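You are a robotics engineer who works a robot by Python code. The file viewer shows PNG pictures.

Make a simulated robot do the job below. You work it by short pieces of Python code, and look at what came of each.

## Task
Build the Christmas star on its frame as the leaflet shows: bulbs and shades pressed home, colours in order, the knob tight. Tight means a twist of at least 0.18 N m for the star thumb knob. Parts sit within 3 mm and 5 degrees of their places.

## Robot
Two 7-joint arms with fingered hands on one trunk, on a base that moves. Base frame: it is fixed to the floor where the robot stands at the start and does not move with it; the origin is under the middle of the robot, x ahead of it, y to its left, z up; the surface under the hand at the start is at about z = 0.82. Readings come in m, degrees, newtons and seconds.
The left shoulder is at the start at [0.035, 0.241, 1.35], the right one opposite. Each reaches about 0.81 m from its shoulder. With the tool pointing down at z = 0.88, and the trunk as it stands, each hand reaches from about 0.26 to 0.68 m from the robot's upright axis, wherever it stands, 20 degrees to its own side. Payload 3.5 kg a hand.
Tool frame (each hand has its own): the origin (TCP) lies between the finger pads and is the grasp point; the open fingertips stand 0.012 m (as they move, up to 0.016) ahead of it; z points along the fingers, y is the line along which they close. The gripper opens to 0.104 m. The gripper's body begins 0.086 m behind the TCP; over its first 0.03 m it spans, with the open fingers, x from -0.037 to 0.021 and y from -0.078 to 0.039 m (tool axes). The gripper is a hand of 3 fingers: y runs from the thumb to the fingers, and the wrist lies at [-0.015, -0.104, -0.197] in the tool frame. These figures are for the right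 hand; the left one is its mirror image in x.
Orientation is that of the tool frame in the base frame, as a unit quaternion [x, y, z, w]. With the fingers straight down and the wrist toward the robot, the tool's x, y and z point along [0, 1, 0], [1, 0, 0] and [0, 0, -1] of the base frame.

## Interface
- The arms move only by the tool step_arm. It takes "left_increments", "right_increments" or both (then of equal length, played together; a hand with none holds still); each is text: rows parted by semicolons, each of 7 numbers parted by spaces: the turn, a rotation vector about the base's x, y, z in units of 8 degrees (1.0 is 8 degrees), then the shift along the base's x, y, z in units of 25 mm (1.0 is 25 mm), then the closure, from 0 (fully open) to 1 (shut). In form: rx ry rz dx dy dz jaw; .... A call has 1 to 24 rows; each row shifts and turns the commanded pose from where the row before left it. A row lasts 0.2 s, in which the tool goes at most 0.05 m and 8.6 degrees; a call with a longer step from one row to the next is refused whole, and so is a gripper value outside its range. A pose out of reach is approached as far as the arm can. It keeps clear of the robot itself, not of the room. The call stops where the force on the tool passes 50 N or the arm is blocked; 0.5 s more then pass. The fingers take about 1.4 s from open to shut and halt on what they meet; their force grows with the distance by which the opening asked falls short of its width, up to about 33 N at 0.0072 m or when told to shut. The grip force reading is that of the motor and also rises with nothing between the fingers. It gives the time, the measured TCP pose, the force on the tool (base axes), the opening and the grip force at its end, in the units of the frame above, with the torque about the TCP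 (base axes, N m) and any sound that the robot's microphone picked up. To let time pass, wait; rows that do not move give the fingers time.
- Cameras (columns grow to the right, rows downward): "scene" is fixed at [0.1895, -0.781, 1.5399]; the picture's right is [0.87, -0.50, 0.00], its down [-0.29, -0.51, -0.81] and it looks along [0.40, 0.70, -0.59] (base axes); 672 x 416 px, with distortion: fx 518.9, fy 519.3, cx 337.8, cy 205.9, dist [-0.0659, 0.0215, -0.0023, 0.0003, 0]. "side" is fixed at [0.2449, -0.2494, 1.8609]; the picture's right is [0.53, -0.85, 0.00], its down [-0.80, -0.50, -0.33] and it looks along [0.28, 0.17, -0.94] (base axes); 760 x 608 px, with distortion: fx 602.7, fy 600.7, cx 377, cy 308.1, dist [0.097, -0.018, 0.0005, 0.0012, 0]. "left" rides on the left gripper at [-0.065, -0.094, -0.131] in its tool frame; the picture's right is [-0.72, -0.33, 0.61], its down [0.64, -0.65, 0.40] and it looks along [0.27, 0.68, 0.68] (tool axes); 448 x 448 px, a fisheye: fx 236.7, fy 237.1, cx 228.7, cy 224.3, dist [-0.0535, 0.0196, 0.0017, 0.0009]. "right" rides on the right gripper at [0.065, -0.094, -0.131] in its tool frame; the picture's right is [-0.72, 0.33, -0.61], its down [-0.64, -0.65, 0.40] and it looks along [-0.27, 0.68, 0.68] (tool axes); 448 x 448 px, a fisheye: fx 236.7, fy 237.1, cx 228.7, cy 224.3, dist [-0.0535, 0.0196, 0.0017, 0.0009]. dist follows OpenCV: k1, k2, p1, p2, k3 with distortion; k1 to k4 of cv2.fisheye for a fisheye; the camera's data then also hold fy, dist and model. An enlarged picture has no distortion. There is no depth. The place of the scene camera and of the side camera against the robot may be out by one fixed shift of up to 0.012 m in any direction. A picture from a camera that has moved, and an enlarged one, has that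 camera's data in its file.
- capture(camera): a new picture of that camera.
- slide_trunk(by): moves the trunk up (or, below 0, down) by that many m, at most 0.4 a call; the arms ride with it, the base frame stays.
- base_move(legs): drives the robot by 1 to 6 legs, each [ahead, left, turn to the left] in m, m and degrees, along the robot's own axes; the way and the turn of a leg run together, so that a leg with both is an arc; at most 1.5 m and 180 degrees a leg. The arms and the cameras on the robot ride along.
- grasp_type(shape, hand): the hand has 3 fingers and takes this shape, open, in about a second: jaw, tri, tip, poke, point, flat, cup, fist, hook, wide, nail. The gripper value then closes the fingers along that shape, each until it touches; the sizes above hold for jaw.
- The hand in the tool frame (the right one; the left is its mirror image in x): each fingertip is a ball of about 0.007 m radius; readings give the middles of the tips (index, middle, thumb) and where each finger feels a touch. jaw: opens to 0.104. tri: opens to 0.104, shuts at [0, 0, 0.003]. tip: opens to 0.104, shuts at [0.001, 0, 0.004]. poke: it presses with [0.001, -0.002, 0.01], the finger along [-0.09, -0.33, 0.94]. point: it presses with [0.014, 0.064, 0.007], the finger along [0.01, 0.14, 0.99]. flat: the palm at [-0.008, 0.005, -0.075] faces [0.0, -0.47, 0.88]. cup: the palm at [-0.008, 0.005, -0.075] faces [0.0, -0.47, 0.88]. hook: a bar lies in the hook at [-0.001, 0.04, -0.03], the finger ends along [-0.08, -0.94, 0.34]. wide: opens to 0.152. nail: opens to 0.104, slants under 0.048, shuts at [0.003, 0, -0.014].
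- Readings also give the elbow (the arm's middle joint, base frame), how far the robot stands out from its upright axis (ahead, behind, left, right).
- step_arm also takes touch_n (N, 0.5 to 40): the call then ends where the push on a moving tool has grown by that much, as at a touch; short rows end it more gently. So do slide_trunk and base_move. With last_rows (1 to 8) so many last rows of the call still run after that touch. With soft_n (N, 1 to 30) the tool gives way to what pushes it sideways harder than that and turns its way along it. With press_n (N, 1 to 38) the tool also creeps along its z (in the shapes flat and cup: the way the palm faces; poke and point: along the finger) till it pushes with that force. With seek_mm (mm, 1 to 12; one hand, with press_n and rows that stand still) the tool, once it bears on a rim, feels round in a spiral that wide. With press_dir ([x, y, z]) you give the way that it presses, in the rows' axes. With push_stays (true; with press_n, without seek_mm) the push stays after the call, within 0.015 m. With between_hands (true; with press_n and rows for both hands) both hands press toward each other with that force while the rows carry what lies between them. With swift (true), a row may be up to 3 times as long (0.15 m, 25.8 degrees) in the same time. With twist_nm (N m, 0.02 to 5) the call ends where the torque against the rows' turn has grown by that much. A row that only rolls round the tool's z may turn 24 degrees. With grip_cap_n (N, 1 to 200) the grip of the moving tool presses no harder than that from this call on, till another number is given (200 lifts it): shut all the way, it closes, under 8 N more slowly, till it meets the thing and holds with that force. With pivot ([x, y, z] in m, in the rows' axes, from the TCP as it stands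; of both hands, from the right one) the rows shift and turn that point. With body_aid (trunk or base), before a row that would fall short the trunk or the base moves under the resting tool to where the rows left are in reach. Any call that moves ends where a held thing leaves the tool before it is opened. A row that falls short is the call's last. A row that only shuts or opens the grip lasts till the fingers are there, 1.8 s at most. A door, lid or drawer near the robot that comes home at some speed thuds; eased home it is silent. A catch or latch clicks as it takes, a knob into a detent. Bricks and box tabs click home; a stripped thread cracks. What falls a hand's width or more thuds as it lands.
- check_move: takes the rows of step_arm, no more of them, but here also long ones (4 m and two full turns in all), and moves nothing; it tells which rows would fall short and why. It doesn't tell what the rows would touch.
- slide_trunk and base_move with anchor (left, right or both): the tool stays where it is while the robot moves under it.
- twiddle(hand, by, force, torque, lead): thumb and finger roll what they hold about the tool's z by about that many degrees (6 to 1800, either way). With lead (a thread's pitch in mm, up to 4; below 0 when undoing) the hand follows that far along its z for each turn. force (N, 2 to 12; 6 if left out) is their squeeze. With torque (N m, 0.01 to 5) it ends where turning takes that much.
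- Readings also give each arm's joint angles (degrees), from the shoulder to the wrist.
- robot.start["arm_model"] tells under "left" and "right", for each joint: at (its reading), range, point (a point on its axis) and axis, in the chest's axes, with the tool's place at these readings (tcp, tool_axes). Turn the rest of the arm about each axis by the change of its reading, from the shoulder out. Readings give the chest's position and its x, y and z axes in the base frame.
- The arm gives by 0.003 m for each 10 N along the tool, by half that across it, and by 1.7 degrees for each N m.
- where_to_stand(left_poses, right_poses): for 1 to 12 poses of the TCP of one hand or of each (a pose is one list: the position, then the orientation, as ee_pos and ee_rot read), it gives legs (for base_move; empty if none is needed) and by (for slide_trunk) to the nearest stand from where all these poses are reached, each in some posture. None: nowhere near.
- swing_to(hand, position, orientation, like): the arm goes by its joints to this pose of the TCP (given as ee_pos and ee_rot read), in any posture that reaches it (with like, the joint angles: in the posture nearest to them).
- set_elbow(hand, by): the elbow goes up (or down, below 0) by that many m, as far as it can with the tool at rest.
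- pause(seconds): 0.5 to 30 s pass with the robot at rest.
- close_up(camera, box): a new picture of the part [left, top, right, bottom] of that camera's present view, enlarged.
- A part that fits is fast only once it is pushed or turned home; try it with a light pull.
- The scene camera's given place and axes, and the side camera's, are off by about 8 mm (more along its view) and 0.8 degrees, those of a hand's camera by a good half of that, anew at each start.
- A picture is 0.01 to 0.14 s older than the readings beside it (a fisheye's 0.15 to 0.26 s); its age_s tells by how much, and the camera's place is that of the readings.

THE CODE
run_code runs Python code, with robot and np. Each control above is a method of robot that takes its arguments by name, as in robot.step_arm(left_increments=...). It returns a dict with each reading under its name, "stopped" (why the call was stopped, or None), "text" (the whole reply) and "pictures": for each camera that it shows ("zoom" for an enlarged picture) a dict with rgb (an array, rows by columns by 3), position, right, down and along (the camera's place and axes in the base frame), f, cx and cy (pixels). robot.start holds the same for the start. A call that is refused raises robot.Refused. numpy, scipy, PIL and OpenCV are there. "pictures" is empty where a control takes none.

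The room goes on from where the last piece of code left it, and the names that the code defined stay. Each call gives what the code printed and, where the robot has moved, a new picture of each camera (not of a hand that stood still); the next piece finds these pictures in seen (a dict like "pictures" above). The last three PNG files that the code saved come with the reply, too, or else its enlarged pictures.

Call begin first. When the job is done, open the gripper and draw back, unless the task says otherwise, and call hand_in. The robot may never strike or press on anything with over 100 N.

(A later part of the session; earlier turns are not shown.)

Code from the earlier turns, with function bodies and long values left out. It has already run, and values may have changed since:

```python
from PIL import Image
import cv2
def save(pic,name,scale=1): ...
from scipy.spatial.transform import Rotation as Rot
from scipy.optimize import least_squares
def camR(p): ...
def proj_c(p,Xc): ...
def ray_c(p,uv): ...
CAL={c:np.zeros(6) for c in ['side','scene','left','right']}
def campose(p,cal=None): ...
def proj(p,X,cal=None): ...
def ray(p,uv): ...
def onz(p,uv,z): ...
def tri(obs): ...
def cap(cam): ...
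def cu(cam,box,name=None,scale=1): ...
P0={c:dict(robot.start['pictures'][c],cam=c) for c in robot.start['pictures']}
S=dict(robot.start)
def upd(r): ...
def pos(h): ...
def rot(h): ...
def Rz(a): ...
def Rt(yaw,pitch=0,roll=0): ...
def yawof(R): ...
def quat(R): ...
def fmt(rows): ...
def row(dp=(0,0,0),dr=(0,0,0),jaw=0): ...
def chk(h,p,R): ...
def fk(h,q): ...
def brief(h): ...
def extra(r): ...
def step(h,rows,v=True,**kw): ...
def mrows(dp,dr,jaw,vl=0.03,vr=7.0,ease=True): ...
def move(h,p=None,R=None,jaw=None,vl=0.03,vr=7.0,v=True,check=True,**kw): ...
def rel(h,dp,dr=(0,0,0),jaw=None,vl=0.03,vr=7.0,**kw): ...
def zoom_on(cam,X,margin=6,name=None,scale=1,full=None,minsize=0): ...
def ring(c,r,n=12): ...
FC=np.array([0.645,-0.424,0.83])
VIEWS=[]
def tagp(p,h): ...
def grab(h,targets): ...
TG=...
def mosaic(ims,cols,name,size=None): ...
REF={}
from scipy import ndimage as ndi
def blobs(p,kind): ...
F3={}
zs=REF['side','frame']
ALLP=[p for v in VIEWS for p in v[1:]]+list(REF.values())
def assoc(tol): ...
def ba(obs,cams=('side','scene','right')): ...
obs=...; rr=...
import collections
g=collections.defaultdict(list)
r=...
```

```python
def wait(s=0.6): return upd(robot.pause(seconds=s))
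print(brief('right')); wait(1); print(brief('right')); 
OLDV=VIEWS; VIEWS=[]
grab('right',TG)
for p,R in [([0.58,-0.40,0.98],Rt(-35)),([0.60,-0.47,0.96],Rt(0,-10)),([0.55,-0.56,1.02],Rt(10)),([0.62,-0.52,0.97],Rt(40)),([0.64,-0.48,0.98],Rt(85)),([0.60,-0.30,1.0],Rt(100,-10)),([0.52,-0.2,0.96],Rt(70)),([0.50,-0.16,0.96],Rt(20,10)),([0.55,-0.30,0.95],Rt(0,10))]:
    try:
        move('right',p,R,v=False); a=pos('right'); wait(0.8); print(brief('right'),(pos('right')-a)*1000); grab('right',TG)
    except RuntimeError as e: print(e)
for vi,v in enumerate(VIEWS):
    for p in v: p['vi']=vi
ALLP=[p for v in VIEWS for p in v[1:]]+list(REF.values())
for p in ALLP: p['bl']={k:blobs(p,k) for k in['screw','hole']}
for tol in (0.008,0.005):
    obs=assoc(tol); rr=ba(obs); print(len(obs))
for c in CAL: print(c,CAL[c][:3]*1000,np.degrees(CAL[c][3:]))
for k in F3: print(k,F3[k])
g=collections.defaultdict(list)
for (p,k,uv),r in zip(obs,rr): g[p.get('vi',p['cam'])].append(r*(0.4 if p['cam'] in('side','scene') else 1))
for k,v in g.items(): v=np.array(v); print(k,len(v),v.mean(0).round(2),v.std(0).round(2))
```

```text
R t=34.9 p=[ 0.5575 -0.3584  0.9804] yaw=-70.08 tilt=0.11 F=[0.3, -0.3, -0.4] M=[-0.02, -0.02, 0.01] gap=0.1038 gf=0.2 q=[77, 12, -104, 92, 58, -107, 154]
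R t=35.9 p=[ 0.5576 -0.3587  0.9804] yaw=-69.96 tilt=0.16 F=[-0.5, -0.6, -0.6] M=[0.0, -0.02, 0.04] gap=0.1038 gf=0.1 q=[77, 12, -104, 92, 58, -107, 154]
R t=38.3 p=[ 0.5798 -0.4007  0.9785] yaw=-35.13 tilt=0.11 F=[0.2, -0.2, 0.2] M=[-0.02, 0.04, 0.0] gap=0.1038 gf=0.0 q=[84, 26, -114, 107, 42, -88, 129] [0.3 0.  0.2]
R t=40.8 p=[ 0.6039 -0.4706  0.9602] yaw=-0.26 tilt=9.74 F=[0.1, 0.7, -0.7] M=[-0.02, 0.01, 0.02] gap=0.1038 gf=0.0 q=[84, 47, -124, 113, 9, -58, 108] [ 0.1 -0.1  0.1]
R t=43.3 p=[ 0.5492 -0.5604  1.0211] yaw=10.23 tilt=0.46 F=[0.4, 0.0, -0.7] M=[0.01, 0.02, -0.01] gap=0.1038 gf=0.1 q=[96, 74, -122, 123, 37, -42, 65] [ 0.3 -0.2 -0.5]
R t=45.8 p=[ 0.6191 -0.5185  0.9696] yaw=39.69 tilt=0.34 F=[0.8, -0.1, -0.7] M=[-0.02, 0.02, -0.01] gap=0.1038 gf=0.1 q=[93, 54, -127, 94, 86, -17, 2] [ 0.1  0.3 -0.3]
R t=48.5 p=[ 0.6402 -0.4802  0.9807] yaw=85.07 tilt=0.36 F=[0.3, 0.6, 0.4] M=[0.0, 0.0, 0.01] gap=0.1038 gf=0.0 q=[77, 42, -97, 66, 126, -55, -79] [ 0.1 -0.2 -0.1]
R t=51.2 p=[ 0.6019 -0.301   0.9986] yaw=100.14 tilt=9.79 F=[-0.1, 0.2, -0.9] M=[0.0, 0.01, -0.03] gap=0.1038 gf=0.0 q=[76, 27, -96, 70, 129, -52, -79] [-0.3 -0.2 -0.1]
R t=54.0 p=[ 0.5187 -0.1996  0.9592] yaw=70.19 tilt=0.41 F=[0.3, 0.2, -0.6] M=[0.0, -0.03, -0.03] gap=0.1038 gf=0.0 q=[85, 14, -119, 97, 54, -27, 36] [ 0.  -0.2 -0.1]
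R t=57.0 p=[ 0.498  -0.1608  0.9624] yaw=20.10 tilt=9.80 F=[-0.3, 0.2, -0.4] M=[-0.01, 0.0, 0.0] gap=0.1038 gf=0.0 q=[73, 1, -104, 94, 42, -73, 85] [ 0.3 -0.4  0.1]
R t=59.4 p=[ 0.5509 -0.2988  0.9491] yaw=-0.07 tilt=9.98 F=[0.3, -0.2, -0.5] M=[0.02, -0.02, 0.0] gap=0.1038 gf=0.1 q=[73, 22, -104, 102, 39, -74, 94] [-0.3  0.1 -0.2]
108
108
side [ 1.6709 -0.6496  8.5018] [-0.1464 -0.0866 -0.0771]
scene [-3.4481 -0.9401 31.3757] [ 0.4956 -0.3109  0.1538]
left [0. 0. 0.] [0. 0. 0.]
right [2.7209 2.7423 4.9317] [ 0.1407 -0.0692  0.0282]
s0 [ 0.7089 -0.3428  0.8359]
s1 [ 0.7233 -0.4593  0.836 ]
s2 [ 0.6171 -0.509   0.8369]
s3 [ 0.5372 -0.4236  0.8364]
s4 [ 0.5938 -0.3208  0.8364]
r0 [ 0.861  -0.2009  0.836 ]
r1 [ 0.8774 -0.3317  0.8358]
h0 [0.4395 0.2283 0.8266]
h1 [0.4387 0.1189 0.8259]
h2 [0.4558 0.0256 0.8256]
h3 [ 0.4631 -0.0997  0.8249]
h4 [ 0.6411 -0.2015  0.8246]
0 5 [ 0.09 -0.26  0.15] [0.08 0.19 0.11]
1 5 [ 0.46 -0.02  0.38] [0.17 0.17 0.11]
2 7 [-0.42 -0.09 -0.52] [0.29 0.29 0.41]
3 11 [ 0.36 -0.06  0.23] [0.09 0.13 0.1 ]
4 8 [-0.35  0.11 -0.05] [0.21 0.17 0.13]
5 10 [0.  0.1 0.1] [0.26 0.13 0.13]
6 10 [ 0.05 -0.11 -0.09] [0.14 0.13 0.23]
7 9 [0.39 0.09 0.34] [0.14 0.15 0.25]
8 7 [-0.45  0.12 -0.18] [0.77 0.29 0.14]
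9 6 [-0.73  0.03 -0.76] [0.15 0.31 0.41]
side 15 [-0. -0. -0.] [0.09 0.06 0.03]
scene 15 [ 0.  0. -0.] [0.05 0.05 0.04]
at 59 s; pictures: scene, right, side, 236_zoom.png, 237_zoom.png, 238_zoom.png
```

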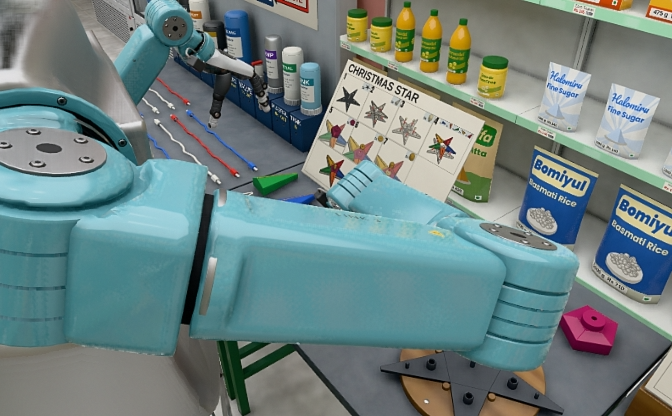

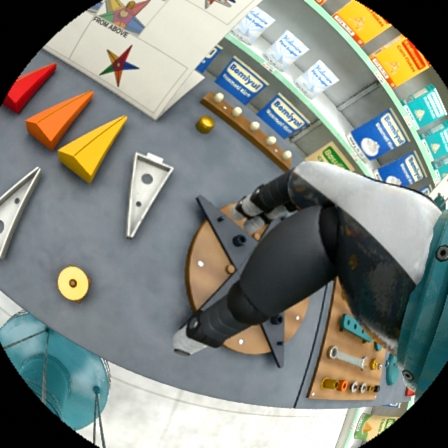

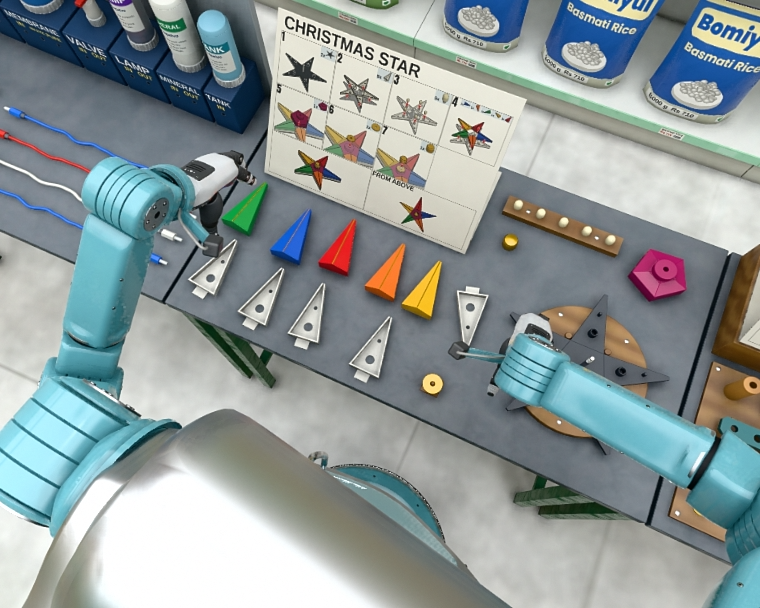

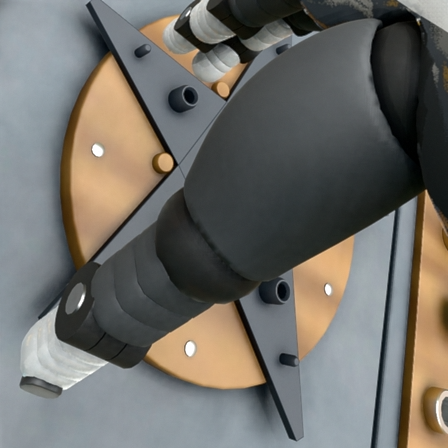

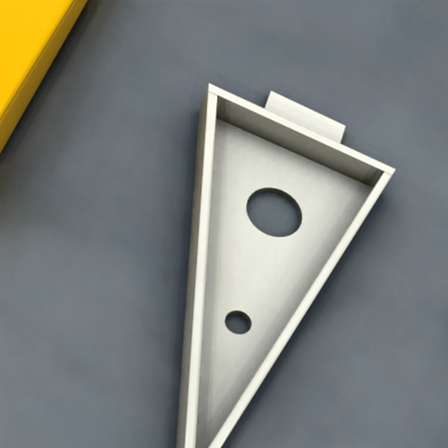

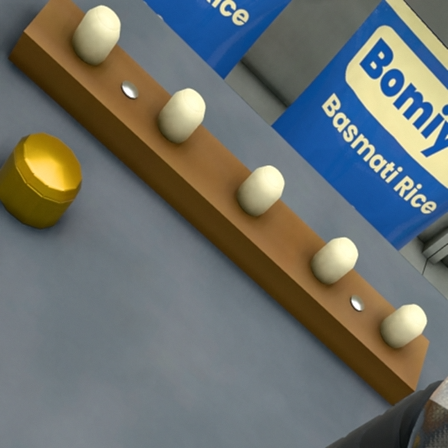

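```python
def quiet(): Image.new('RGB',(8,8)).save('q.png')
move('right',[0.55,-0.42,1.0],Rt(10),v=False)
r=upd(robot.set_elbow(hand='right',by=-0.25)); print(brief('right'),S['right_elbow'],extra(r))
for p,R in [([0.56,-0.44,0.99],Rt(10,-35)),([0.60,-0.47,0.97],Rt(10,-25,25)),([0.58,-0.40,1.0],Rt(20,0,-30)),([0.56,-0.42,1.0],Rt(20,25,0)),([0.50,-0.44,0.98],Rt(0,0,0))]:
    try:
        move('right',p,R,v=False); wait(0.8); print(brief('right'),S['right_elbow']); grab('right',TG)
    except RuntimeError as e: print(e)
for vi,v in enumerate(VIEWS):
    for p in v: p['vi']=vi
ALLP=[p for v in VIEWS for p in v[1:]]+list(REF.values())
for p in ALLP:
    if 'bl' not in p: p['bl']={k:blobs(p,k) for k in['screw','hole']}
def ba2(obs,cams=('side','scene','right')):
    keys=list(F3); nv=len(VIEWS); nc=6*len(cams); nx=3*len(keys)
    dc=[ray_c(p,uv) for p,k,uv in obs]; Rs=[camR(p) for p,k,uv in obs]
    def res(x):
        cal=x[:nc].reshape(-1,6); X=x[nc:nc+nx].reshape(-1,3); V=x[nc+nx:].reshape(-1,6); out=[]
        Rc=Rot.from_rotvec(cal[:,3:]).as_matrix(); Rv=Rot.from_rotvec(V[:,3:]).as_matrix()
        for (p,k,uv),d,R in zip(obs,dc,Rs):
            ci=cams.index(p['cam']); o=p['position']+R@cal[ci,:3]; d=R@Rc[ci]@d
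            if 'vi' in p:
                o=p['tcp']+V[p['vi'],:3]+Rv[p['vi']]@(o-p['tcp']); d=Rv[p['vi']]@d
            v=X[keys.index(k)]-o; out.append((v-d*(v@d))/(0.00012 if k[0]!='h' else 0.0003))
        zs=X[:5,2]; zh=X[7:,2]
        return np.r_[np.ravel(out),x[:nc]/np.tile([.01,.01,.02,.015,.015,.015],len(cams)),(V/np.array([.0003]*3+[.002]*3)).ravel(),(zs-zs.mean())/0.00005,(zh-zh.mean())/0.0001,(X[5,2]-X[6,2])/0.00005]
    x0=np.r_[np.ravel([CAL[c] for c in cams]),np.ravel([F3[k] for k in keys]),np.zeros(6*nv)]
    s=least_squares(res,x0,loss='soft_l1',x_scale=0.001); x=s.x
    for i,c in enumerate(cams): CAL[c]=x[6*i:6*i+6]
    for k,X in zip(keys,x[nc:nc+nx].reshape(-1,3)): F3[k]=X
    sd=np.sqrt(np.diag(np.linalg.inv(s.jac.T@s.jac)))
    print('sd',sd[:nc].reshape(-1,6)*np.array([1000]*3+[57.3]*3), sd[nc:nc+3]*1000)
    print(x[nc+nx:].reshape(-1,6)*np.array([1000]*3+[57.3]*3))
    print('rms',np.sqrt(np.mean(res(x)[:3*len(obs)]**2)))
obs=assoc(0.005); ba2(obs)
for c in CAL: print(c,CAL[c][:3]*1000,np.degrees(CAL[c][3:]))
for k in F3: print(k,F3[k])
quiet()
```

```text
R t=63.8 p=[ 0.5501 -0.422   1.0001] yaw=10.14 tilt=0.11 F=[0.1, -0.7, 0.6] M=[0.01, 0.02, -0.01] gap=0.1038 gf=0.0 q=[6, 0, -8, 124, 2, -91, -1] [0.2156, -0.4875, 1.0516] []
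R t=66.3 p=[ 0.5612 -0.4389  0.9898] yaw=9.80 tilt=35.19 F=[0.6, -0.3, -0.2] M=[0.0, -0.02, -0.04] gap=0.1038 gf=0.0 q=[-16, 13, -9, 123, 0, -30, 10] [0.0972, -0.5537, 1.0617]
R t=68.6 p=[ 0.5994 -0.4687  0.9712] yaw=-1.11 tilt=35.07 F=[0.4, -0.2, 0.0] M=[0.02, 0.0, 0.01] gap=0.1038 gf=0.0 q=[-4, 32, -10, 108, 38, -30, 19] [0.1664, -0.6428, 1.0873]
R t=71.7 p=[ 0.5802 -0.4006  0.9988] yaw=19.75 tilt=30.09 F=[-0.4, -0.8, -0.3] M=[-0.04, 0.03, -0.01] gap=0.1038 gf=0.1 q=[20, 13, -40, 115, -16, -92, 8] [0.2721, -0.5432, 1.0707]
R t=74.1 p=[ 0.5593 -0.4195  1.0007] yaw=20.23 tilt=24.93 F=[-0.7, 0.7, -0.1] M=[0.03, 0.0, -0.02] gap=0.1038 gf=0.0 q=[30, 13, -22, 102, 23, -110, 8] [0.3251, -0.5485, 1.1016]
R t=76.5 p=[ 0.5004 -0.4403  0.9803] yaw=-0.24 tilt=0.51 F=[0.0, 0.1, 0.9] M=[0.02, 0.01, -0.02] gap=0.1038 gf=0.1 q=[-2, 18, -19, 132, 1, -88, 27] [0.1733, -0.5823, 1.0593]
sd [[1.7221 1.8351 1.1936 0.0951 0.0928 0.0631]
 [0.8492 1.021  0.9114 0.0543 0.06   0.0487]
 [0.3668 0.3113 0.3704 0.0579 0.0527 0.0541]] [0.2509 0.2389 0.5305]
[[ 0.1709 -0.0372 -0.1531  0.0909  0.0314  0.024 ]
 [ 0.0872  0.2695 -0.116   0.0064 -0.1516  0.0381]
 [-0.0878  0.0045 -1.1844  0.0385  0.0201  0.1235]
 [ 0.182   0.1733 -0.0401 -0.0033 -0.0865 -0.0184]
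 [-0.4518 -0.1386  0.1775  0.0138 -0.047   0.0212]
 [-0.1331 -0.0006  0.6391 -0.0868 -0.1348 -0.0763]
 [-0.0979  0.0766 -0.082  -0.1552 -0.0736 -0.0821]
 [ 0.2376  0.0332  0.114  -0.0686 -0.0764 -0.0397]
 [-0.5971 -0.2047 -0.1085  0.0878  0.0575  0.1368]
 [-0.0743  0.0579 -1.3186  0.065   0.0709 -0.1046]
 [ 0.4103  1.1606  0.7846 -0.0223  0.0677  0.0596]
 [-0.1731 -0.6352 -0.4628 -0.0567 -0.0735 -0.0792]
 [ 0.6469  0.1006  0.2675  0.0017 -0.1106 -0.0355]
 [ 0.3225 -0.1106  0.0098  0.0414 -0.0485 -0.0248]
 [-0.6058 -0.2646  0.9463  0.0838 -0.1224  0.0267]]
rms 0.5685506052430769
side [3.3006 0.5047 9.6111] [-0.1202 -0.2029 -0.132 ]
scene [-3.7911  2.4278 33.0489] [ 0.5777 -0.3337 -0.0002]
left [0. 0. 0.] [0. 0. 0.]
right [1.2343 3.7362 6.4461] [ 0.2583 -0.0507 -0.0712]
s0 [ 0.7089 -0.3423  0.8339]
s1 [ 0.7235 -0.4586  0.8339]
s2 [ 0.6177 -0.5087  0.834 ]
s3 [ 0.5374 -0.4233  0.8339]
s4 [ 0.5939 -0.3204  0.8339]
r0 [ 0.8607 -0.2001  0.8342]
r1 [ 0.8772 -0.3308  0.8342]
h0 [0.4391 0.2302 0.8225]
h1 [0.4383 0.12   0.8225]
h2 [0.4555 0.0262 0.8225]
h3 [ 0.4629 -0.0994  0.8225]
h4 [ 0.6409 -0.2011  0.8225]
at 77 s; pictures: scene, right, side, q.png
```

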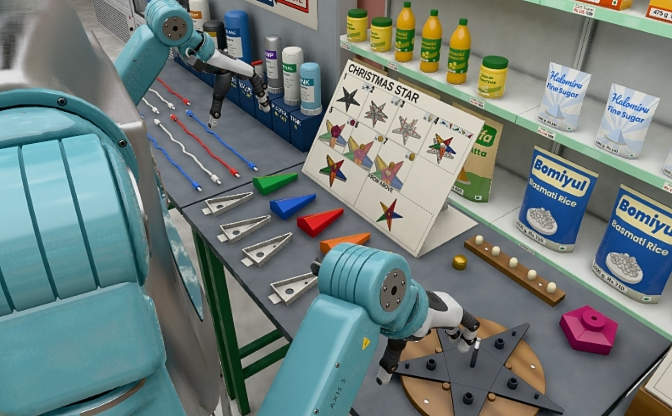

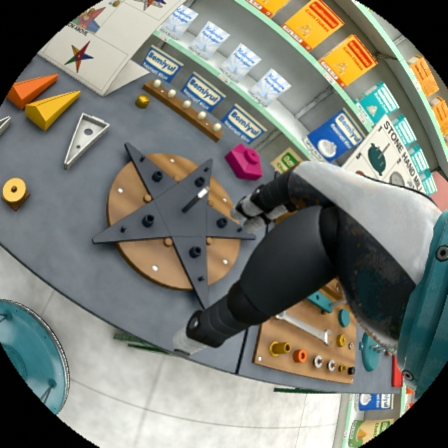

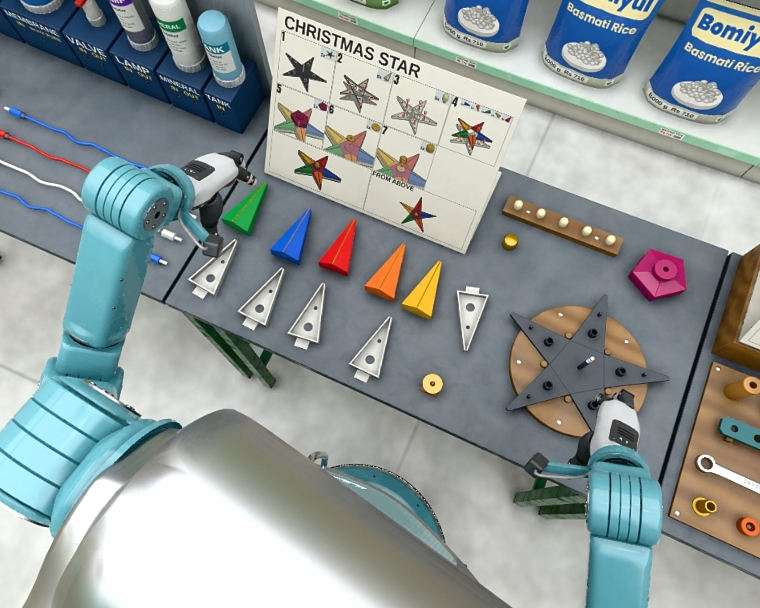

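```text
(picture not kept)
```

```python
a,b=REF['side','frame'],REF['scene','frame']
def T2(u,v,a_=None,b_=None): 
    X,e=tri([(a_ or a,u),(b_ or b,v)]); return X,e
pk={'pAB':((446,235),(413,278)),'pBC':((446,349),(378,345)),'pCD':((332,371),(280,321)),'pDE':((265,271),(262,242)),
'sA':((411,159),(405,215)),'sB':((503,291),(441,318)),'sC':((411,405),(326,356)),'sD':((260,340),(230,268)),'sE':((264,189),(284,188)),
'nA':((435,97),(442,191)),'nB':((581,300),(504,353)),'nD':((196,379),(169,272)),'nE':((204,142),(256,150)),'post':((407,249),(349,211)),
'tB1':((658,310),(576,399)),'tD1':((118,419),(101,278)),'tE1':((141,92),(233,116))}
Q={k:T2(*v) for k,v in pk.items()}
c=np.mean([Q[k][0] for k in['sA','sB','sC','sD','sE']],0); print(c)
for k,(X,e) in Q.items(): d=X-c; print(k,X,e,'r=%.4f ang=%.2f'%(np.hypot(*d[:2]),np.degrees(np.arctan2(d[1],d[0]))))
ta=zoom_on('side',ring([0.475,0.028,0.825],0.07),2,'a.png',1.3); tb=zoom_on('scene',ring([0.475,0.028,0.825],0.07),2,'b.png',1.5)
```

```text
[ 0.6364 -0.4099  0.8505]
pAB [ 0.6792 -0.4349  0.8399] [0.39, 0.39] r=0.0496 ang=-30.27
pBC [ 0.6265 -0.46    0.8399] [0.01, 0.01] r=0.0510 ang=-101.20
pCD [ 0.5876 -0.4173  0.838 ] [0.26, 0.26] r=0.0494 ang=-171.39
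pDE [ 0.6151 -0.3662  0.8391] [0.18, 0.18] r=0.0487 ang=115.94
sA [ 0.702  -0.4013  0.8504] [0.05, 0.05] r=0.0661 ang=7.53
sB [ 0.6643 -0.4694  0.851 ] [0.53, 0.53] r=0.0657 ang=-64.89
sC [ 0.5885 -0.4551  0.8504] [0.1, 0.1] r=0.0658 ang=-136.64
sD [ 0.5785 -0.3785  0.8503] [0.12, 0.12] r=0.0659 ang=151.47
sE [ 0.6487 -0.3454  0.8505] [0.14, 0.14] r=0.0657 ang=79.22
nA [ 0.7391 -0.3975  0.8485] [0.39, 0.39] r=0.1035 ang=6.88
nB [ 0.6806 -0.5042  0.8491] [0.09, 0.09] r=0.1041 ang=-64.85
nD [ 0.5453 -0.3609  0.848 ] [0.05, 0.05] r=0.1035 ang=151.71
nE [ 0.6556 -0.3085  0.848 ] [0.06, 0.06] r=0.1033 ang=79.25
post [ 0.6362 -0.4107  0.903 ] [0.59, 0.59] r=0.0007 ang=-101.47
tB1 [ 0.7011 -0.5417  0.8382] [0.05, 0.05] r=0.1468 ang=-63.85
tD1 [ 0.5101 -0.3385  0.8394] [0.19, 0.19] r=0.1451 ang=150.52
tE1 [ 0.667  -0.2691  0.8392] [0.71, 0.71] r=0.1441 ang=77.74
at 77 s; pictures: a.png, b.png
```

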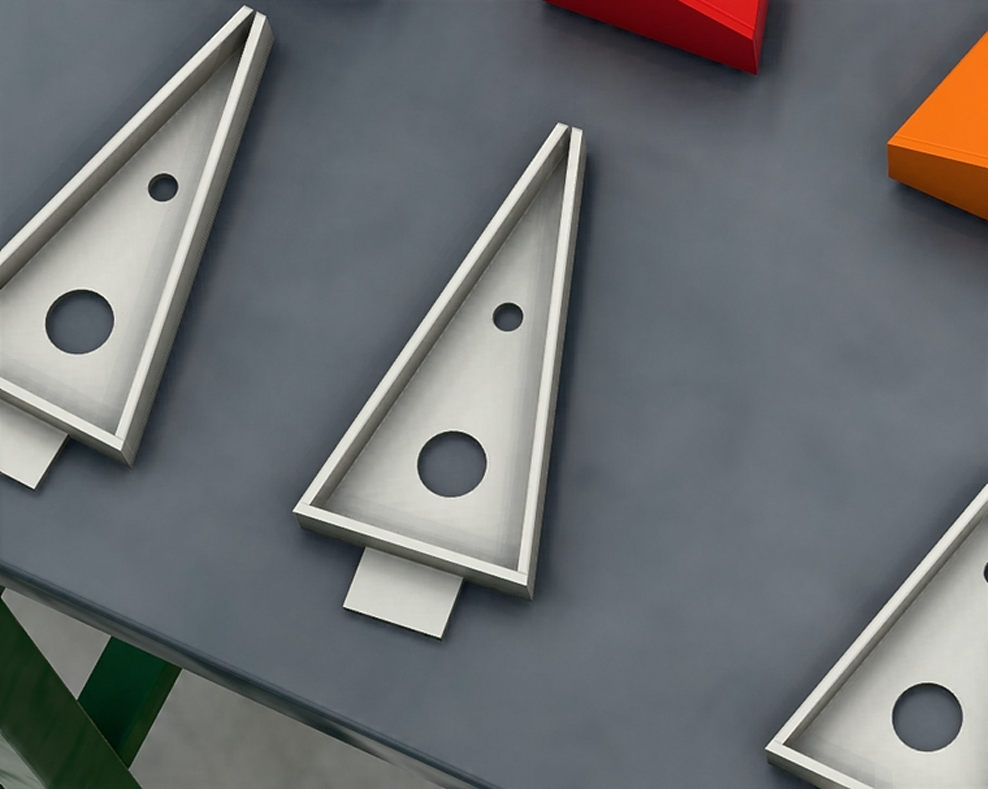

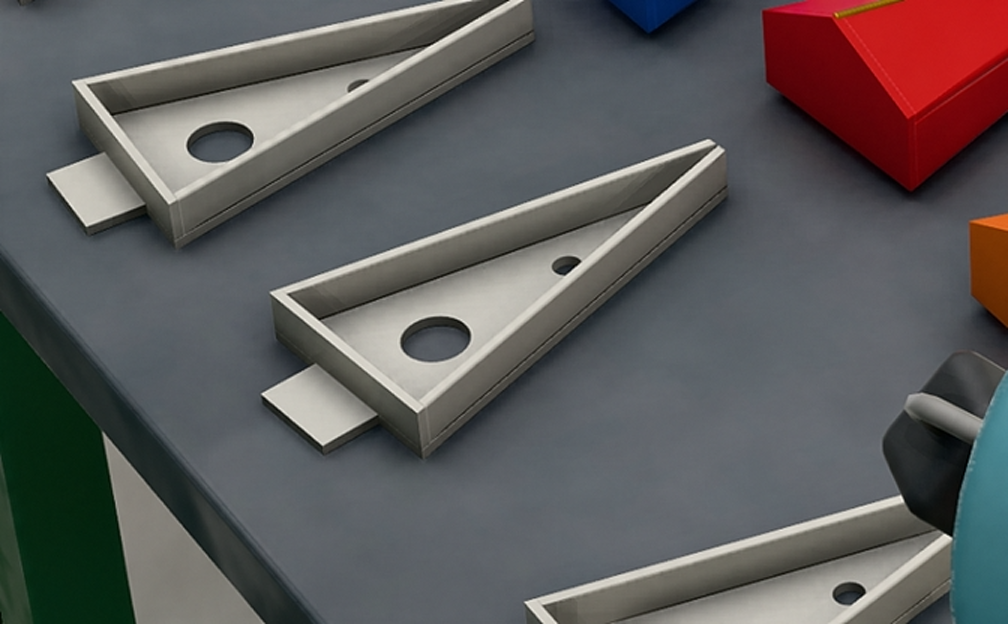

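```python
sa=zoom_on('side',ring([0.615,0.057,0.835],0.065),2,'a.png',1.3); sb=zoom_on('scene',ring([0.615,0.057,0.835],0.065),2,'b.png',1.5)
```

```text
at 77 s; pictures: a.png, b.png
```

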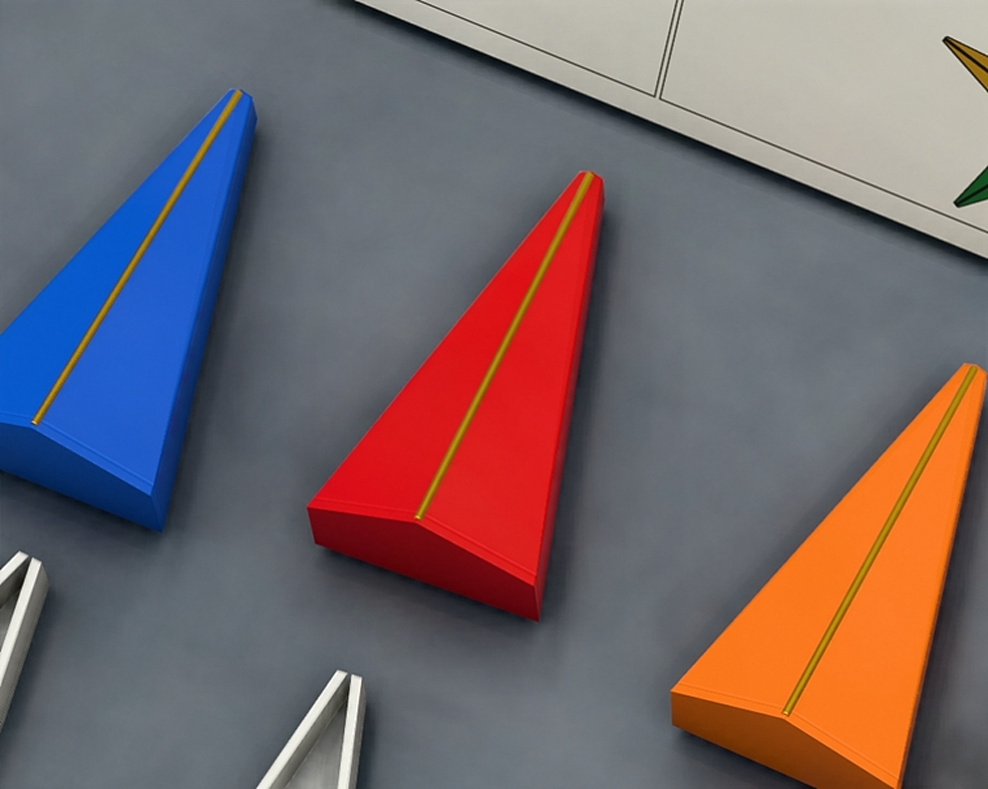

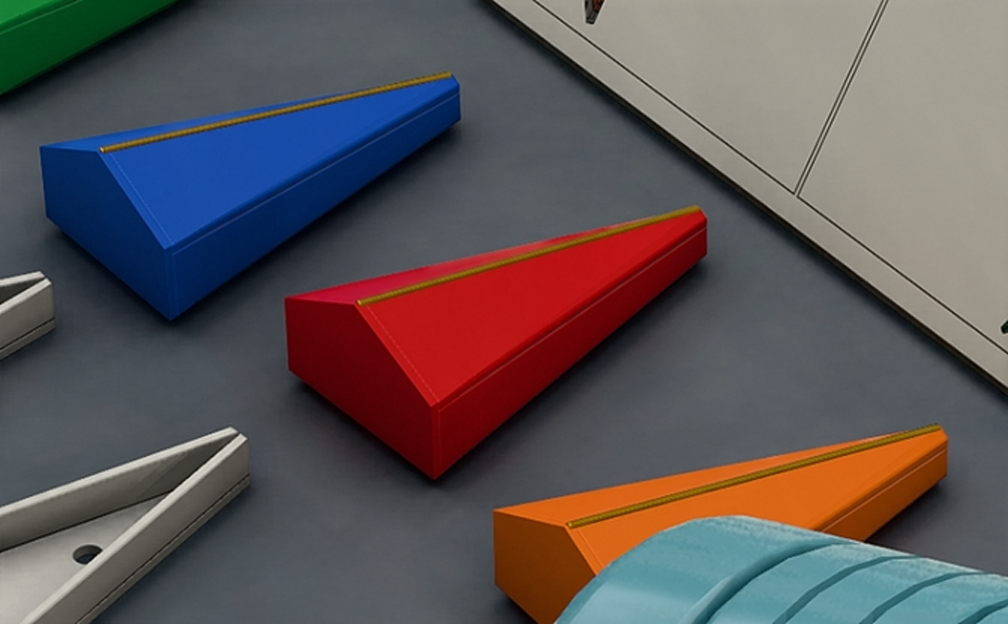

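```python
tp={'baseL':((293,511),(271,292)),'baseR':((528,586),(421,412)),'baseRb':((533,599),(425,459)),'tipL':((560,123),(708,139)),'tipR':((582,129),(725,150)),'big':((452,464),(436,339)),'small':((508,317),(567,266)),'tabL':((343,606),(261,395)),'tabR':((441,637),(323,447)),'inL':((310,505),(287,293))}
TQ={k:T2(*v,ta,tb) for k,v in tp.items()}
def local(Q,o,t):
    ax=t-o; ang=np.degrees(np.arctan2(ax[1],ax[0])); print('origin',o,'ang',ang)
    for k,(X,e) in Q.items(): print(k,X,e,(Rz(-ang)@(X-o*[1,1,0]-[0,0,0.8205])*1000).round(1))
local(TQ,TQ['big'][0],(TQ['tipL'][0]+TQ['tipR'][0])/2)
sp={'baseL':((308,506),(285,298)),'baseLb':((315,544),(289,370)),'baseR':((535,587),(433,407)),'baseRb':((539,621),(437,480)),'ridge0':((418,518),(359,303)),'ridge1':((590,173),(697,208)),'tipR':((603,179),(707,218))}
SQ={k:T2(*v,sa,sb) for k,v in sp.items()}
local(SQ,(SQ['baseL'][0]+SQ['baseR'][0])/2,SQ['ridge1'][0])
```

```text
origin [0.4557 0.0262 0.8221] ang 13.800963874646923
baseL [0.425  0.0478 0.8331] [0.21, 0.21] [-24.6  28.3  12.6]
baseR [ 0.4388 -0.0079  0.8335] [0.4, 0.4] [-24.6 -29.1  13. ]
baseRb [ 0.4391 -0.007   0.8189] [0.03, 0.03] [-24.1 -28.3  -1.6]
tipL [0.5361 0.0487 0.8336] [0.24, 0.24] [83.5  2.7 13.1]
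tipR [0.5379 0.0437 0.833 ] [0.06, 0.06] [84.  -2.7 12.5]
big [0.4557 0.0262 0.8221] [0.09, 0.09] [0.  0.  1.6]
small [0.4925 0.0354 0.822 ] [0.0, 0.0] [37.9  0.1  1.5]
tabL [0.4141 0.0285 0.8216] [0.02, 0.02] [-39.8  12.1   1.1]
tabR [0.4199 0.0053 0.8214] [0.03, 0.03] [-39.7 -11.8   0.9]
inL [0.4281 0.0452 0.8335] [0.09, 0.09] [-22.3  25.   13. ]
origin [0.5688 0.0463 0.8453] ang 11.633441664041964
baseL [0.5633 0.0743 0.8452] [0.1, 0.1] [ 0.2 28.5 24.7]
baseLb [0.5631 0.0745 0.8231] [0.07, 0.07] [ 0.1 28.8  2.6]
baseR [0.5743 0.0182 0.8454] [0.21, 0.21] [ -0.2 -28.5  24.9]
baseRb [0.5749 0.0187 0.8229] [0.23, 0.23] [  0.4 -28.2   2.4]
ridge0 [0.57   0.0467 0.859 ] [0.05, 0.05] [ 1.2  0.2 38.5]
ridge1 [0.6745 0.068  0.8363] [0.06, 0.06] [107.9  -0.   15.8]
tipR [0.6756 0.065  0.8347] [0.03, 0.03] [108.3  -3.2  14.2]
at 77 s; pictures: none, as the robot has not moved
```

```python
def seg(a,b,n=None,m=0.06):
    a=np.array(a,float);b=np.array(b,float); L=np.linalg.norm(b-a); n=n or max(2,int(L/3.0))
    t=np.linspace(m,1-m,n)[:,None] if n>2 else np.array([[.35],[.65]])
    return np.c_[a+(b-a)*t,np.tile((b-a)/L,(n,1))]
def circ(c,r,n=16):
    a=np.linspace(0,2*np.pi,n,endpoint=False)
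    return np.c_[c[0]+r*np.cos(a),c[1]+r*np.sin(a),c[2]+0*a,-np.sin(a),np.cos(a),0*a]
def quad(a,b,c,d): return [[a,b,c],[a,c,d]]
def prism(poly,z0,z1,top=True):
    n=len(poly); z0=np.broadcast_to(z0,n); z1=np.broadcast_to(z1,n)
    lo=[(*p,z) for p,z in zip(poly,z0)]; hi=[(*p,z) for p,z in zip(poly,z1)]; T=[]
    for i in range(n): T+=quad(lo[i],lo[(i+1)%n],hi[(i+1)%n],hi[i])
    for i in range(1,n-1): T+=[[lo[0],lo[i],lo[i+1]]]+([[hi[0],hi[i],hi[i+1]]] if top else [])
    return T
def loop(poly,z):
    z=np.broadcast_to(z,len(poly)); P=[(*p,zz) for p,zz in zip(poly,z)]
    return [seg(P[i],P[(i+1)%len(P)],n=NS(P[i],P[(i+1)%len(P)])) for i in range(len(P))]
def NS(a,b):
    L=np.linalg.norm(np.subtract(a,b)); return 30 if L>80 else 16 if L>35 else 6 if L>11 else 2
def cyl(c,r,z0,z1,n=10):
    a=np.linspace(0,2*np.pi,n,endpoint=False); return prism(list(zip(c[0]+r*np.cos(a),c[1]+r*np.sin(a))),z0,z1)
DIM=dict(x0=-24.5,x1=83.8,w0=28.6,w1=2.8,h=14.,t=2.5,fl=2.,rb=8.,rs=3.5,xs=37.9,tabx=-39.8,tabw=12.,
         sx0=-24.5,sx1=83.8,sw0=28.6,sw1=2.8,sh0=22.3,sh1=11.5,sr0=35.5,sr1=13.0,
         ri=49.6,rt=145.5,wt=2.8,ft=5.,rsock=65.8,hs=11.7,ro=6.3,rin=4.5)
def m_tray(D):
    o=[(D['x0'],-D['w0']),(D['x1'],-D['w1']),(D['x1'],D['w1']),(D['x0'],D['w0'])]
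    k=(D['w0']-D['w1'])/(D['x1']-D['x0']); t=D['t']; ty=t*np.hypot(1,k)
    i=[(D['x0']+t,-(D['w0']-k*t-ty)),(D['x1'],-(D['w1']-ty)),(D['x1'],D['w1']-ty),(D['x0']+t,D['w0']-k*t-ty)]
    tab=[(D['tabx'],-D['tabw']),(D['x0'],-D['tabw']),(D['x0'],D['tabw']),(D['tabx'],D['tabw'])]
    li=loop(i,D['h']); lt=loop(tab,D['fl'])
    E=loop(o,D['h'])+[li[0],li[2],li[3]]+loop(o,0)+[lt[0],lt[2],lt[3]]+[circ((0,0,D['fl']),D['rb'],24),circ((D['xs'],0,D['fl']),D['rs'],12)]
    T=prism(o,0,D['fl'])+prism(tab,0,D['fl'])
    for a,b in[(0,1),(2,3),(3,0)]: T+=prism([o[a],o[b],i[b],i[a]],0,D['h'])
    return np.vstack(E),np.array(T,float)
def m_shade(D):
    o=[(D['sx0'],-D['sw0']),(D['sx1'],-D['sw1']),(D['sx1'],D['sw1']),(D['sx0'],D['sw0'])]; h=[D['sh0'],D['sh1'],D['sh1'],D['sh0']]
    r0=(D['sx0'],0,D['sr0']); r1=(D['sx1'],0,D['sr1']); P=[(*p,z) for p,z in zip(o,h)]; lu=loop(o,h)
    E=loop(o,0)+[lu[0],lu[2]]+[seg(P[0],r0,8),seg(P[3],r0,8)]+[seg((*p,0),(*p,z),4,0.15) for p,z in zip(o,h)]
    T=prism(o,0,h,False)+quad(P[0],P[1],r1,r0)+quad(P[3],P[2],r1,r0)+[[P[0],P[3],r0],[P[1],P[2],r1]]
    return np.vstack(E),np.array(T,float)
def m_frame(D):
    E=[];T=[]; pen=[]
    for k in range(5):
        R=Rz(72*k)[:2,:2]; c,s=np.cos(np.radians(36)),np.sin(np.radians(36))
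        o=[tuple(R@p) for p in[(D['ri']*c,-D['ri']*s),(D['rt'],-D['wt']),(D['rt'],D['wt']),(D['ri']*c,D['ri']*s)]]
        E+=loop(o,0)[:3]; T+=prism(o,-D['ft'],0); pen.append(o[0]); sc=R@[D['rsock'],0]
        E+=[circ((*sc,D['hs']),D['rin'],12)]; T+=cyl(sc,7,0,10)
    T+=prism(pen,-D['ft'],0)+cyl((0,0),4,0,64)
    return np.vstack(E),np.array(T,float)
def visible(P,T,o,eps=0.6):
    d=o-P; L=np.linalg.norm(d,axis=1); d=d/L[:,None]
    e1=T[:,1]-T[:,0]; e2=T[:,2]-T[:,0]
    h=np.cross(d[:,None],e2[None]); a=(h*e1[None]).sum(2); a[np.abs(a)<1e-9]=1e-9
    s=P[:,None]-T[None,:,0]; u=(s*h).sum(2)/a; q=np.cross(s,e1[None]); v=(q*d[:,None]).sum(2)/a; t=(q*e2[None]).sum(2)/a
    return ~((u>=0)&(v>=0)&(u+v<=1)&(t>eps)).any(1)
def pose6(x,y,z,yaw): return (np.array([x,y,z],float),Rz(yaw))
def W(pose,P): return pose[0]+(np.asarray(P,float)/1000)@pose[1].T
def prep(p):
    if 'f32' not in p:
        im=np.sqrt(p['rgb'].astype(np.float32)+8)*16; p['f32']=cv2.GaussianBlur(im,(0,0),0.8)
    return p['f32']
def samp(im,uv): return cv2.remap(im,uv[...,0].astype(np.float32),uv[...,1].astype(np.float32),cv2.INTER_LINEAR,borderMode=cv2.BORDER_REPLICATE)
def vis_idx(p,model,pose,occ=()):
    E,T=model; o,Rc=campose(p); ok=visible(E[:,:3],T,(o-pose[0])@pose[1]*1000); X=W(pose,E[:,:3])
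    for (m2,p2) in occ: ok&=visible((X-p2[0])@p2[1]*1000,m2[1],(o-p2[0])@p2[1]*1000)
    uv=proj(p,X); h,w=p['rgb'].shape[:2]
    ok&=(uv[:,0]>3)&(uv[:,1]>3)&(uv[:,0]<w-4)&(uv[:,1]<h-4)&((X-o)@Rc[:,2]>0.02)
    if 'mask' in p: ok[ok]&=~p['mask'][uv[ok,1].astype(int),uv[ok,0].astype(int)]
    return np.nonzero(ok)[0]
def match(p,model,pose,rng,occ=(),thr=3.0):
    idx=vis_idx(p,model,pose,occ)
    if len(idx)==0: return idx,np.zeros((0,2)),np.zeros((0,2)),np.zeros(0)
    E=model[0][idx]; X=W(pose,E[:,:3]); uv=proj(p,X); t=proj(p,W(pose,E[:,:3]+0.2*E[:,3:]))-uv; t/=np.linalg.norm(t,axis=1)[:,None]+1e-12; n=t[:,::-1]*[1,-1]
    o,Rc=campose(p); mpp=((X-o)@Rc[:,2] if 'dist' not in p else np.linalg.norm(X-o,axis=1))/p['f']*1000
    K=int(np.ceil(rng/np.median(mpp)))+2; s=np.arange(-K,K+.01,.5); im=prep(p)
    pr=sum(samp(im,uv[:,None]+n[:,None]*s[None,:,None]+t[:,None]*j) for j in(-1.5,0,1.5))/3
    g=np.linalg.norm(pr[:,2:]-pr[:,:-2],axis=2); s=s[1:-1]
    pk=np.zeros_like(g,bool); pk[:,1:-1]=(g[:,1:-1]>=g[:,2:])&(g[:,1:-1]>g[:,:-2])&(g[:,1:-1]>thr)
    sc=np.where(pk,np.sqrt(g)*np.exp(-.5*(s[None]*mpp[:,None]/(rng*0.6))**2),0); j=np.clip(sc.argmax(1),1,len(s)-2); i=np.arange(len(j)); ok=sc.max(1)>0
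    a,b,c=g[i,j-1],g[i,j],g[i,j+1]; off=s[j]+.5*.5*(a-c)/np.minimum(a-2*b+c,-1e-6)
    ok&=np.abs(off)*mpp<rng*1.2
    return idx[ok],(uv+n*off[:,None])[ok],n[ok],mpp[ok]
def appl(pose,x): return (pose[0]+x[:3]/1000,Rot.from_rotvec(np.radians(x[3:])).as_matrix()@pose[1])
def fit(pics,model,pose,free=(0,1,2,3,4,5),rngs=(2,1.2,.7,.5),occ=(),v=True,prior=(5,5,5,5,5,5)):
    free=list(free)
    for rng in rngs:
        M=[match(p,model,pose,rng,occ) for p in pics]
        def res(y):
            x=np.zeros(6); x[free]=y; q=appl(pose,x)
            return np.concatenate([((proj(p,W(q,model[0][m[0],:3]))-m[1])*m[2]).sum(1)*m[3] for p,m in zip(pics,M) if len(m[0])]+[0.15*y/np.array(prior)[free]])
        s=least_squares(res,np.zeros(len(free)),loss='cauchy',f_scale=rng*0.25); x=np.zeros(6); x[free]=s.x; pose=appl(pose,x)
    if v: print('  fit',pstr(pose),'n',[(len(m[0]),len(vis_idx(p,model,pose,occ))) for p,m in zip(pics,M)],'med %.2f'%np.median(np.abs(s.fun)))
    return pose
def pstr(pose):
    e=Rot.from_matrix(pose[1]).as_euler('ZYX',degrees=True); return 'p=%s yaw=%.2f pitch=%.2f roll=%.2f'%((pose[0]*1000).round(1),*e)
def overlay(p,items,col=(255,0,255),occ=(),scale=1):
    im=p['rgb'].copy() if scale==1 else cv2.resize(p['rgb'],None,fx=scale,fy=scale,interpolation=cv2.INTER_CUBIC)
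    for k,(model,pose) in enumerate(items):
        idx=vis_idx(p,model,pose,occ); uv=(proj(p,W(pose,model[0][idx,:3]))+.5)*scale-.5
        for u in uv: cv2.circle(im,(int(round(u[0]*16)),int(round(u[1]*16))),20,[(255,0,255),(0,255,255),(0,255,0)][k%3],-1,cv2.LINE_AA,4)
    return im
def fitdims(jobs,mf,keys,free=(0,1,5),rngs=(1.2,.7,.5),zshared=True):
    # jobs: list of [pics,pose]
    for rng in rngs:
        model=mf(DIM); M=[[match(p,model,j[1],rng) for p in j[0]] for j in jobs]; nk=len(keys); nf=len(free)
        def un(y):
            D=dict(DIM); D.update({k:DIM[k]+y[i] for i,k in enumerate(keys)}); ps=[]
            for i,j in enumerate(jobs):
                x=np.zeros(6); x[list(free)]=y[nk+1+i*nf:nk+1+(i+1)*nf]; x[2]+=y[nk]*zshared; ps.append(appl(j[1],x))
            return D,ps
        def res(y):
            D,ps=un(y); E=mf(D)[0]
            return np.concatenate([((proj(p,W(q,E[m[0],:3]))-m[1])*m[2]).sum(1)*m[3] for j,q,Mj in zip(jobs,ps,M) for p,m in zip(j[0],Mj) if len(m[0])]+[0.05*y])
        s=least_squares(res,np.zeros(nk+1+nf*len(jobs)),loss='cauchy',f_scale=rng*.25); D,ps=un(s.x); DIM.update(D)
        for j,q in zip(jobs,ps): j[1]=q
    print({k:round(DIM[k],2) for k in keys},'med',np.median(np.abs(s.fun)))
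    for j in jobs: print(pstr(j[1]))
ZT=0.8198
tips={0:(236,239),1:(282,268),2:(323.5,284),3:(390,317),4:(466,349)}; jobs=[]
for i,k in enumerate(['t12','t12','t34','t34','t5']):
    h=F3['h%d'%i]; t=onz(P0['side'],tips[i],0.833); q=pose6(h[0],h[1],ZT,np.degrees(np.arctan2(*(t-h)[1::-1])))
    pics=[REF['side',k],REF['scene',k]]; jobs.append([pics,fit(pics,m_tray(DIM),q,(0,1,5))])
fitdims(jobs,m_tray,['x0','x1','w0','w1','h','t','fl','rb','rs','xs','tabx','tabw']); TRAY=[j[1] for j in jobs]; MT=m_tray(DIM)
jobs=[[[REF['side','frame'],REF['scene','frame']],pose6(0.6364,-0.4099,0.839,7.35)]]
fitdims(jobs,m_frame,['ri','rt','wt','rsock','hs','rin']); FRAME=jobs[0][1]; MF=m_frame(DIM)
mosaic([overlay(REF[c,'t34'],[(MT,TRAY[2]),(MT,TRAY[3])]) for c in('side','scene')],2,'a.png')
mosaic([overlay(REF[c,'frame'],[(MF,FRAME)]) for c in('side','scene')],2,'b.png')
```

```text
fit p=[438.9 229.9 819.8] yaw=1.05 pitch=0.00 roll=0.00 n [(238, 246), (212, 228)] med 0.19
  fit p=[437.9 119.8 819.8] yaw=4.09 pitch=0.00 roll=0.00 n [(242, 246), (226, 234)] med 0.16
  fit p=[455.1  26.1 819.8] yaw=13.65 pitch=0.00 roll=0.00 n [(242, 246), (237, 243)] med 0.19
  fit p=[462.4 -99.6 819.8] yaw=6.12 pitch=0.00 roll=0.00 n [(213, 246), (234, 243)] med 0.17
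  fit p=[ 641.  -201.1  819.8] yaw=-157.45 pitch=0.00 roll=0.00 n [(236, 236), (230, 230)] med 0.13
{'x0': np.float64(-24.78), 'x1': np.float64(84.01), 'w0': np.float64(28.56), 'w1': np.float64(3.02), 'h': np.float64(13.37), 't': np.float64(2.47), 'fl': np.float64(2.49), 'rb': np.float64(8.0), 'rs': np.float64(3.49), 'xs': np.float64(37.97), 'tabx': np.float64(-39.99), 'tabw': np.float64(12.04)} med 0.035023287222779725
p=[439.3 230.2 819.7] yaw=1.28 pitch=0.00 roll=0.00
p=[438.4 120.1 819.7] yaw=4.31 pitch=0.00 roll=0.00
p=[455.6  26.4 819.7] yaw=13.89 pitch=0.00 roll=0.00
p=[462.8 -99.4 819.7] yaw=6.37 pitch=0.00 roll=0.00
p=[ 641.1 -201.   819.7] yaw=-157.48 pitch=0.00 roll=0.00
{'ri': np.float64(49.99), 'rt': np.float64(145.78), 'wt': np.float64(3.11), 'rsock': np.float64(65.89), 'hs': np.float64(10.27), 'rin': np.float64(4.29)} med 0.08095257399717834
p=[ 636.7 -410.6  839.1] yaw=7.23 pitch=0.00 roll=0.00
at 77 s; pictures: a.png, b.png
```

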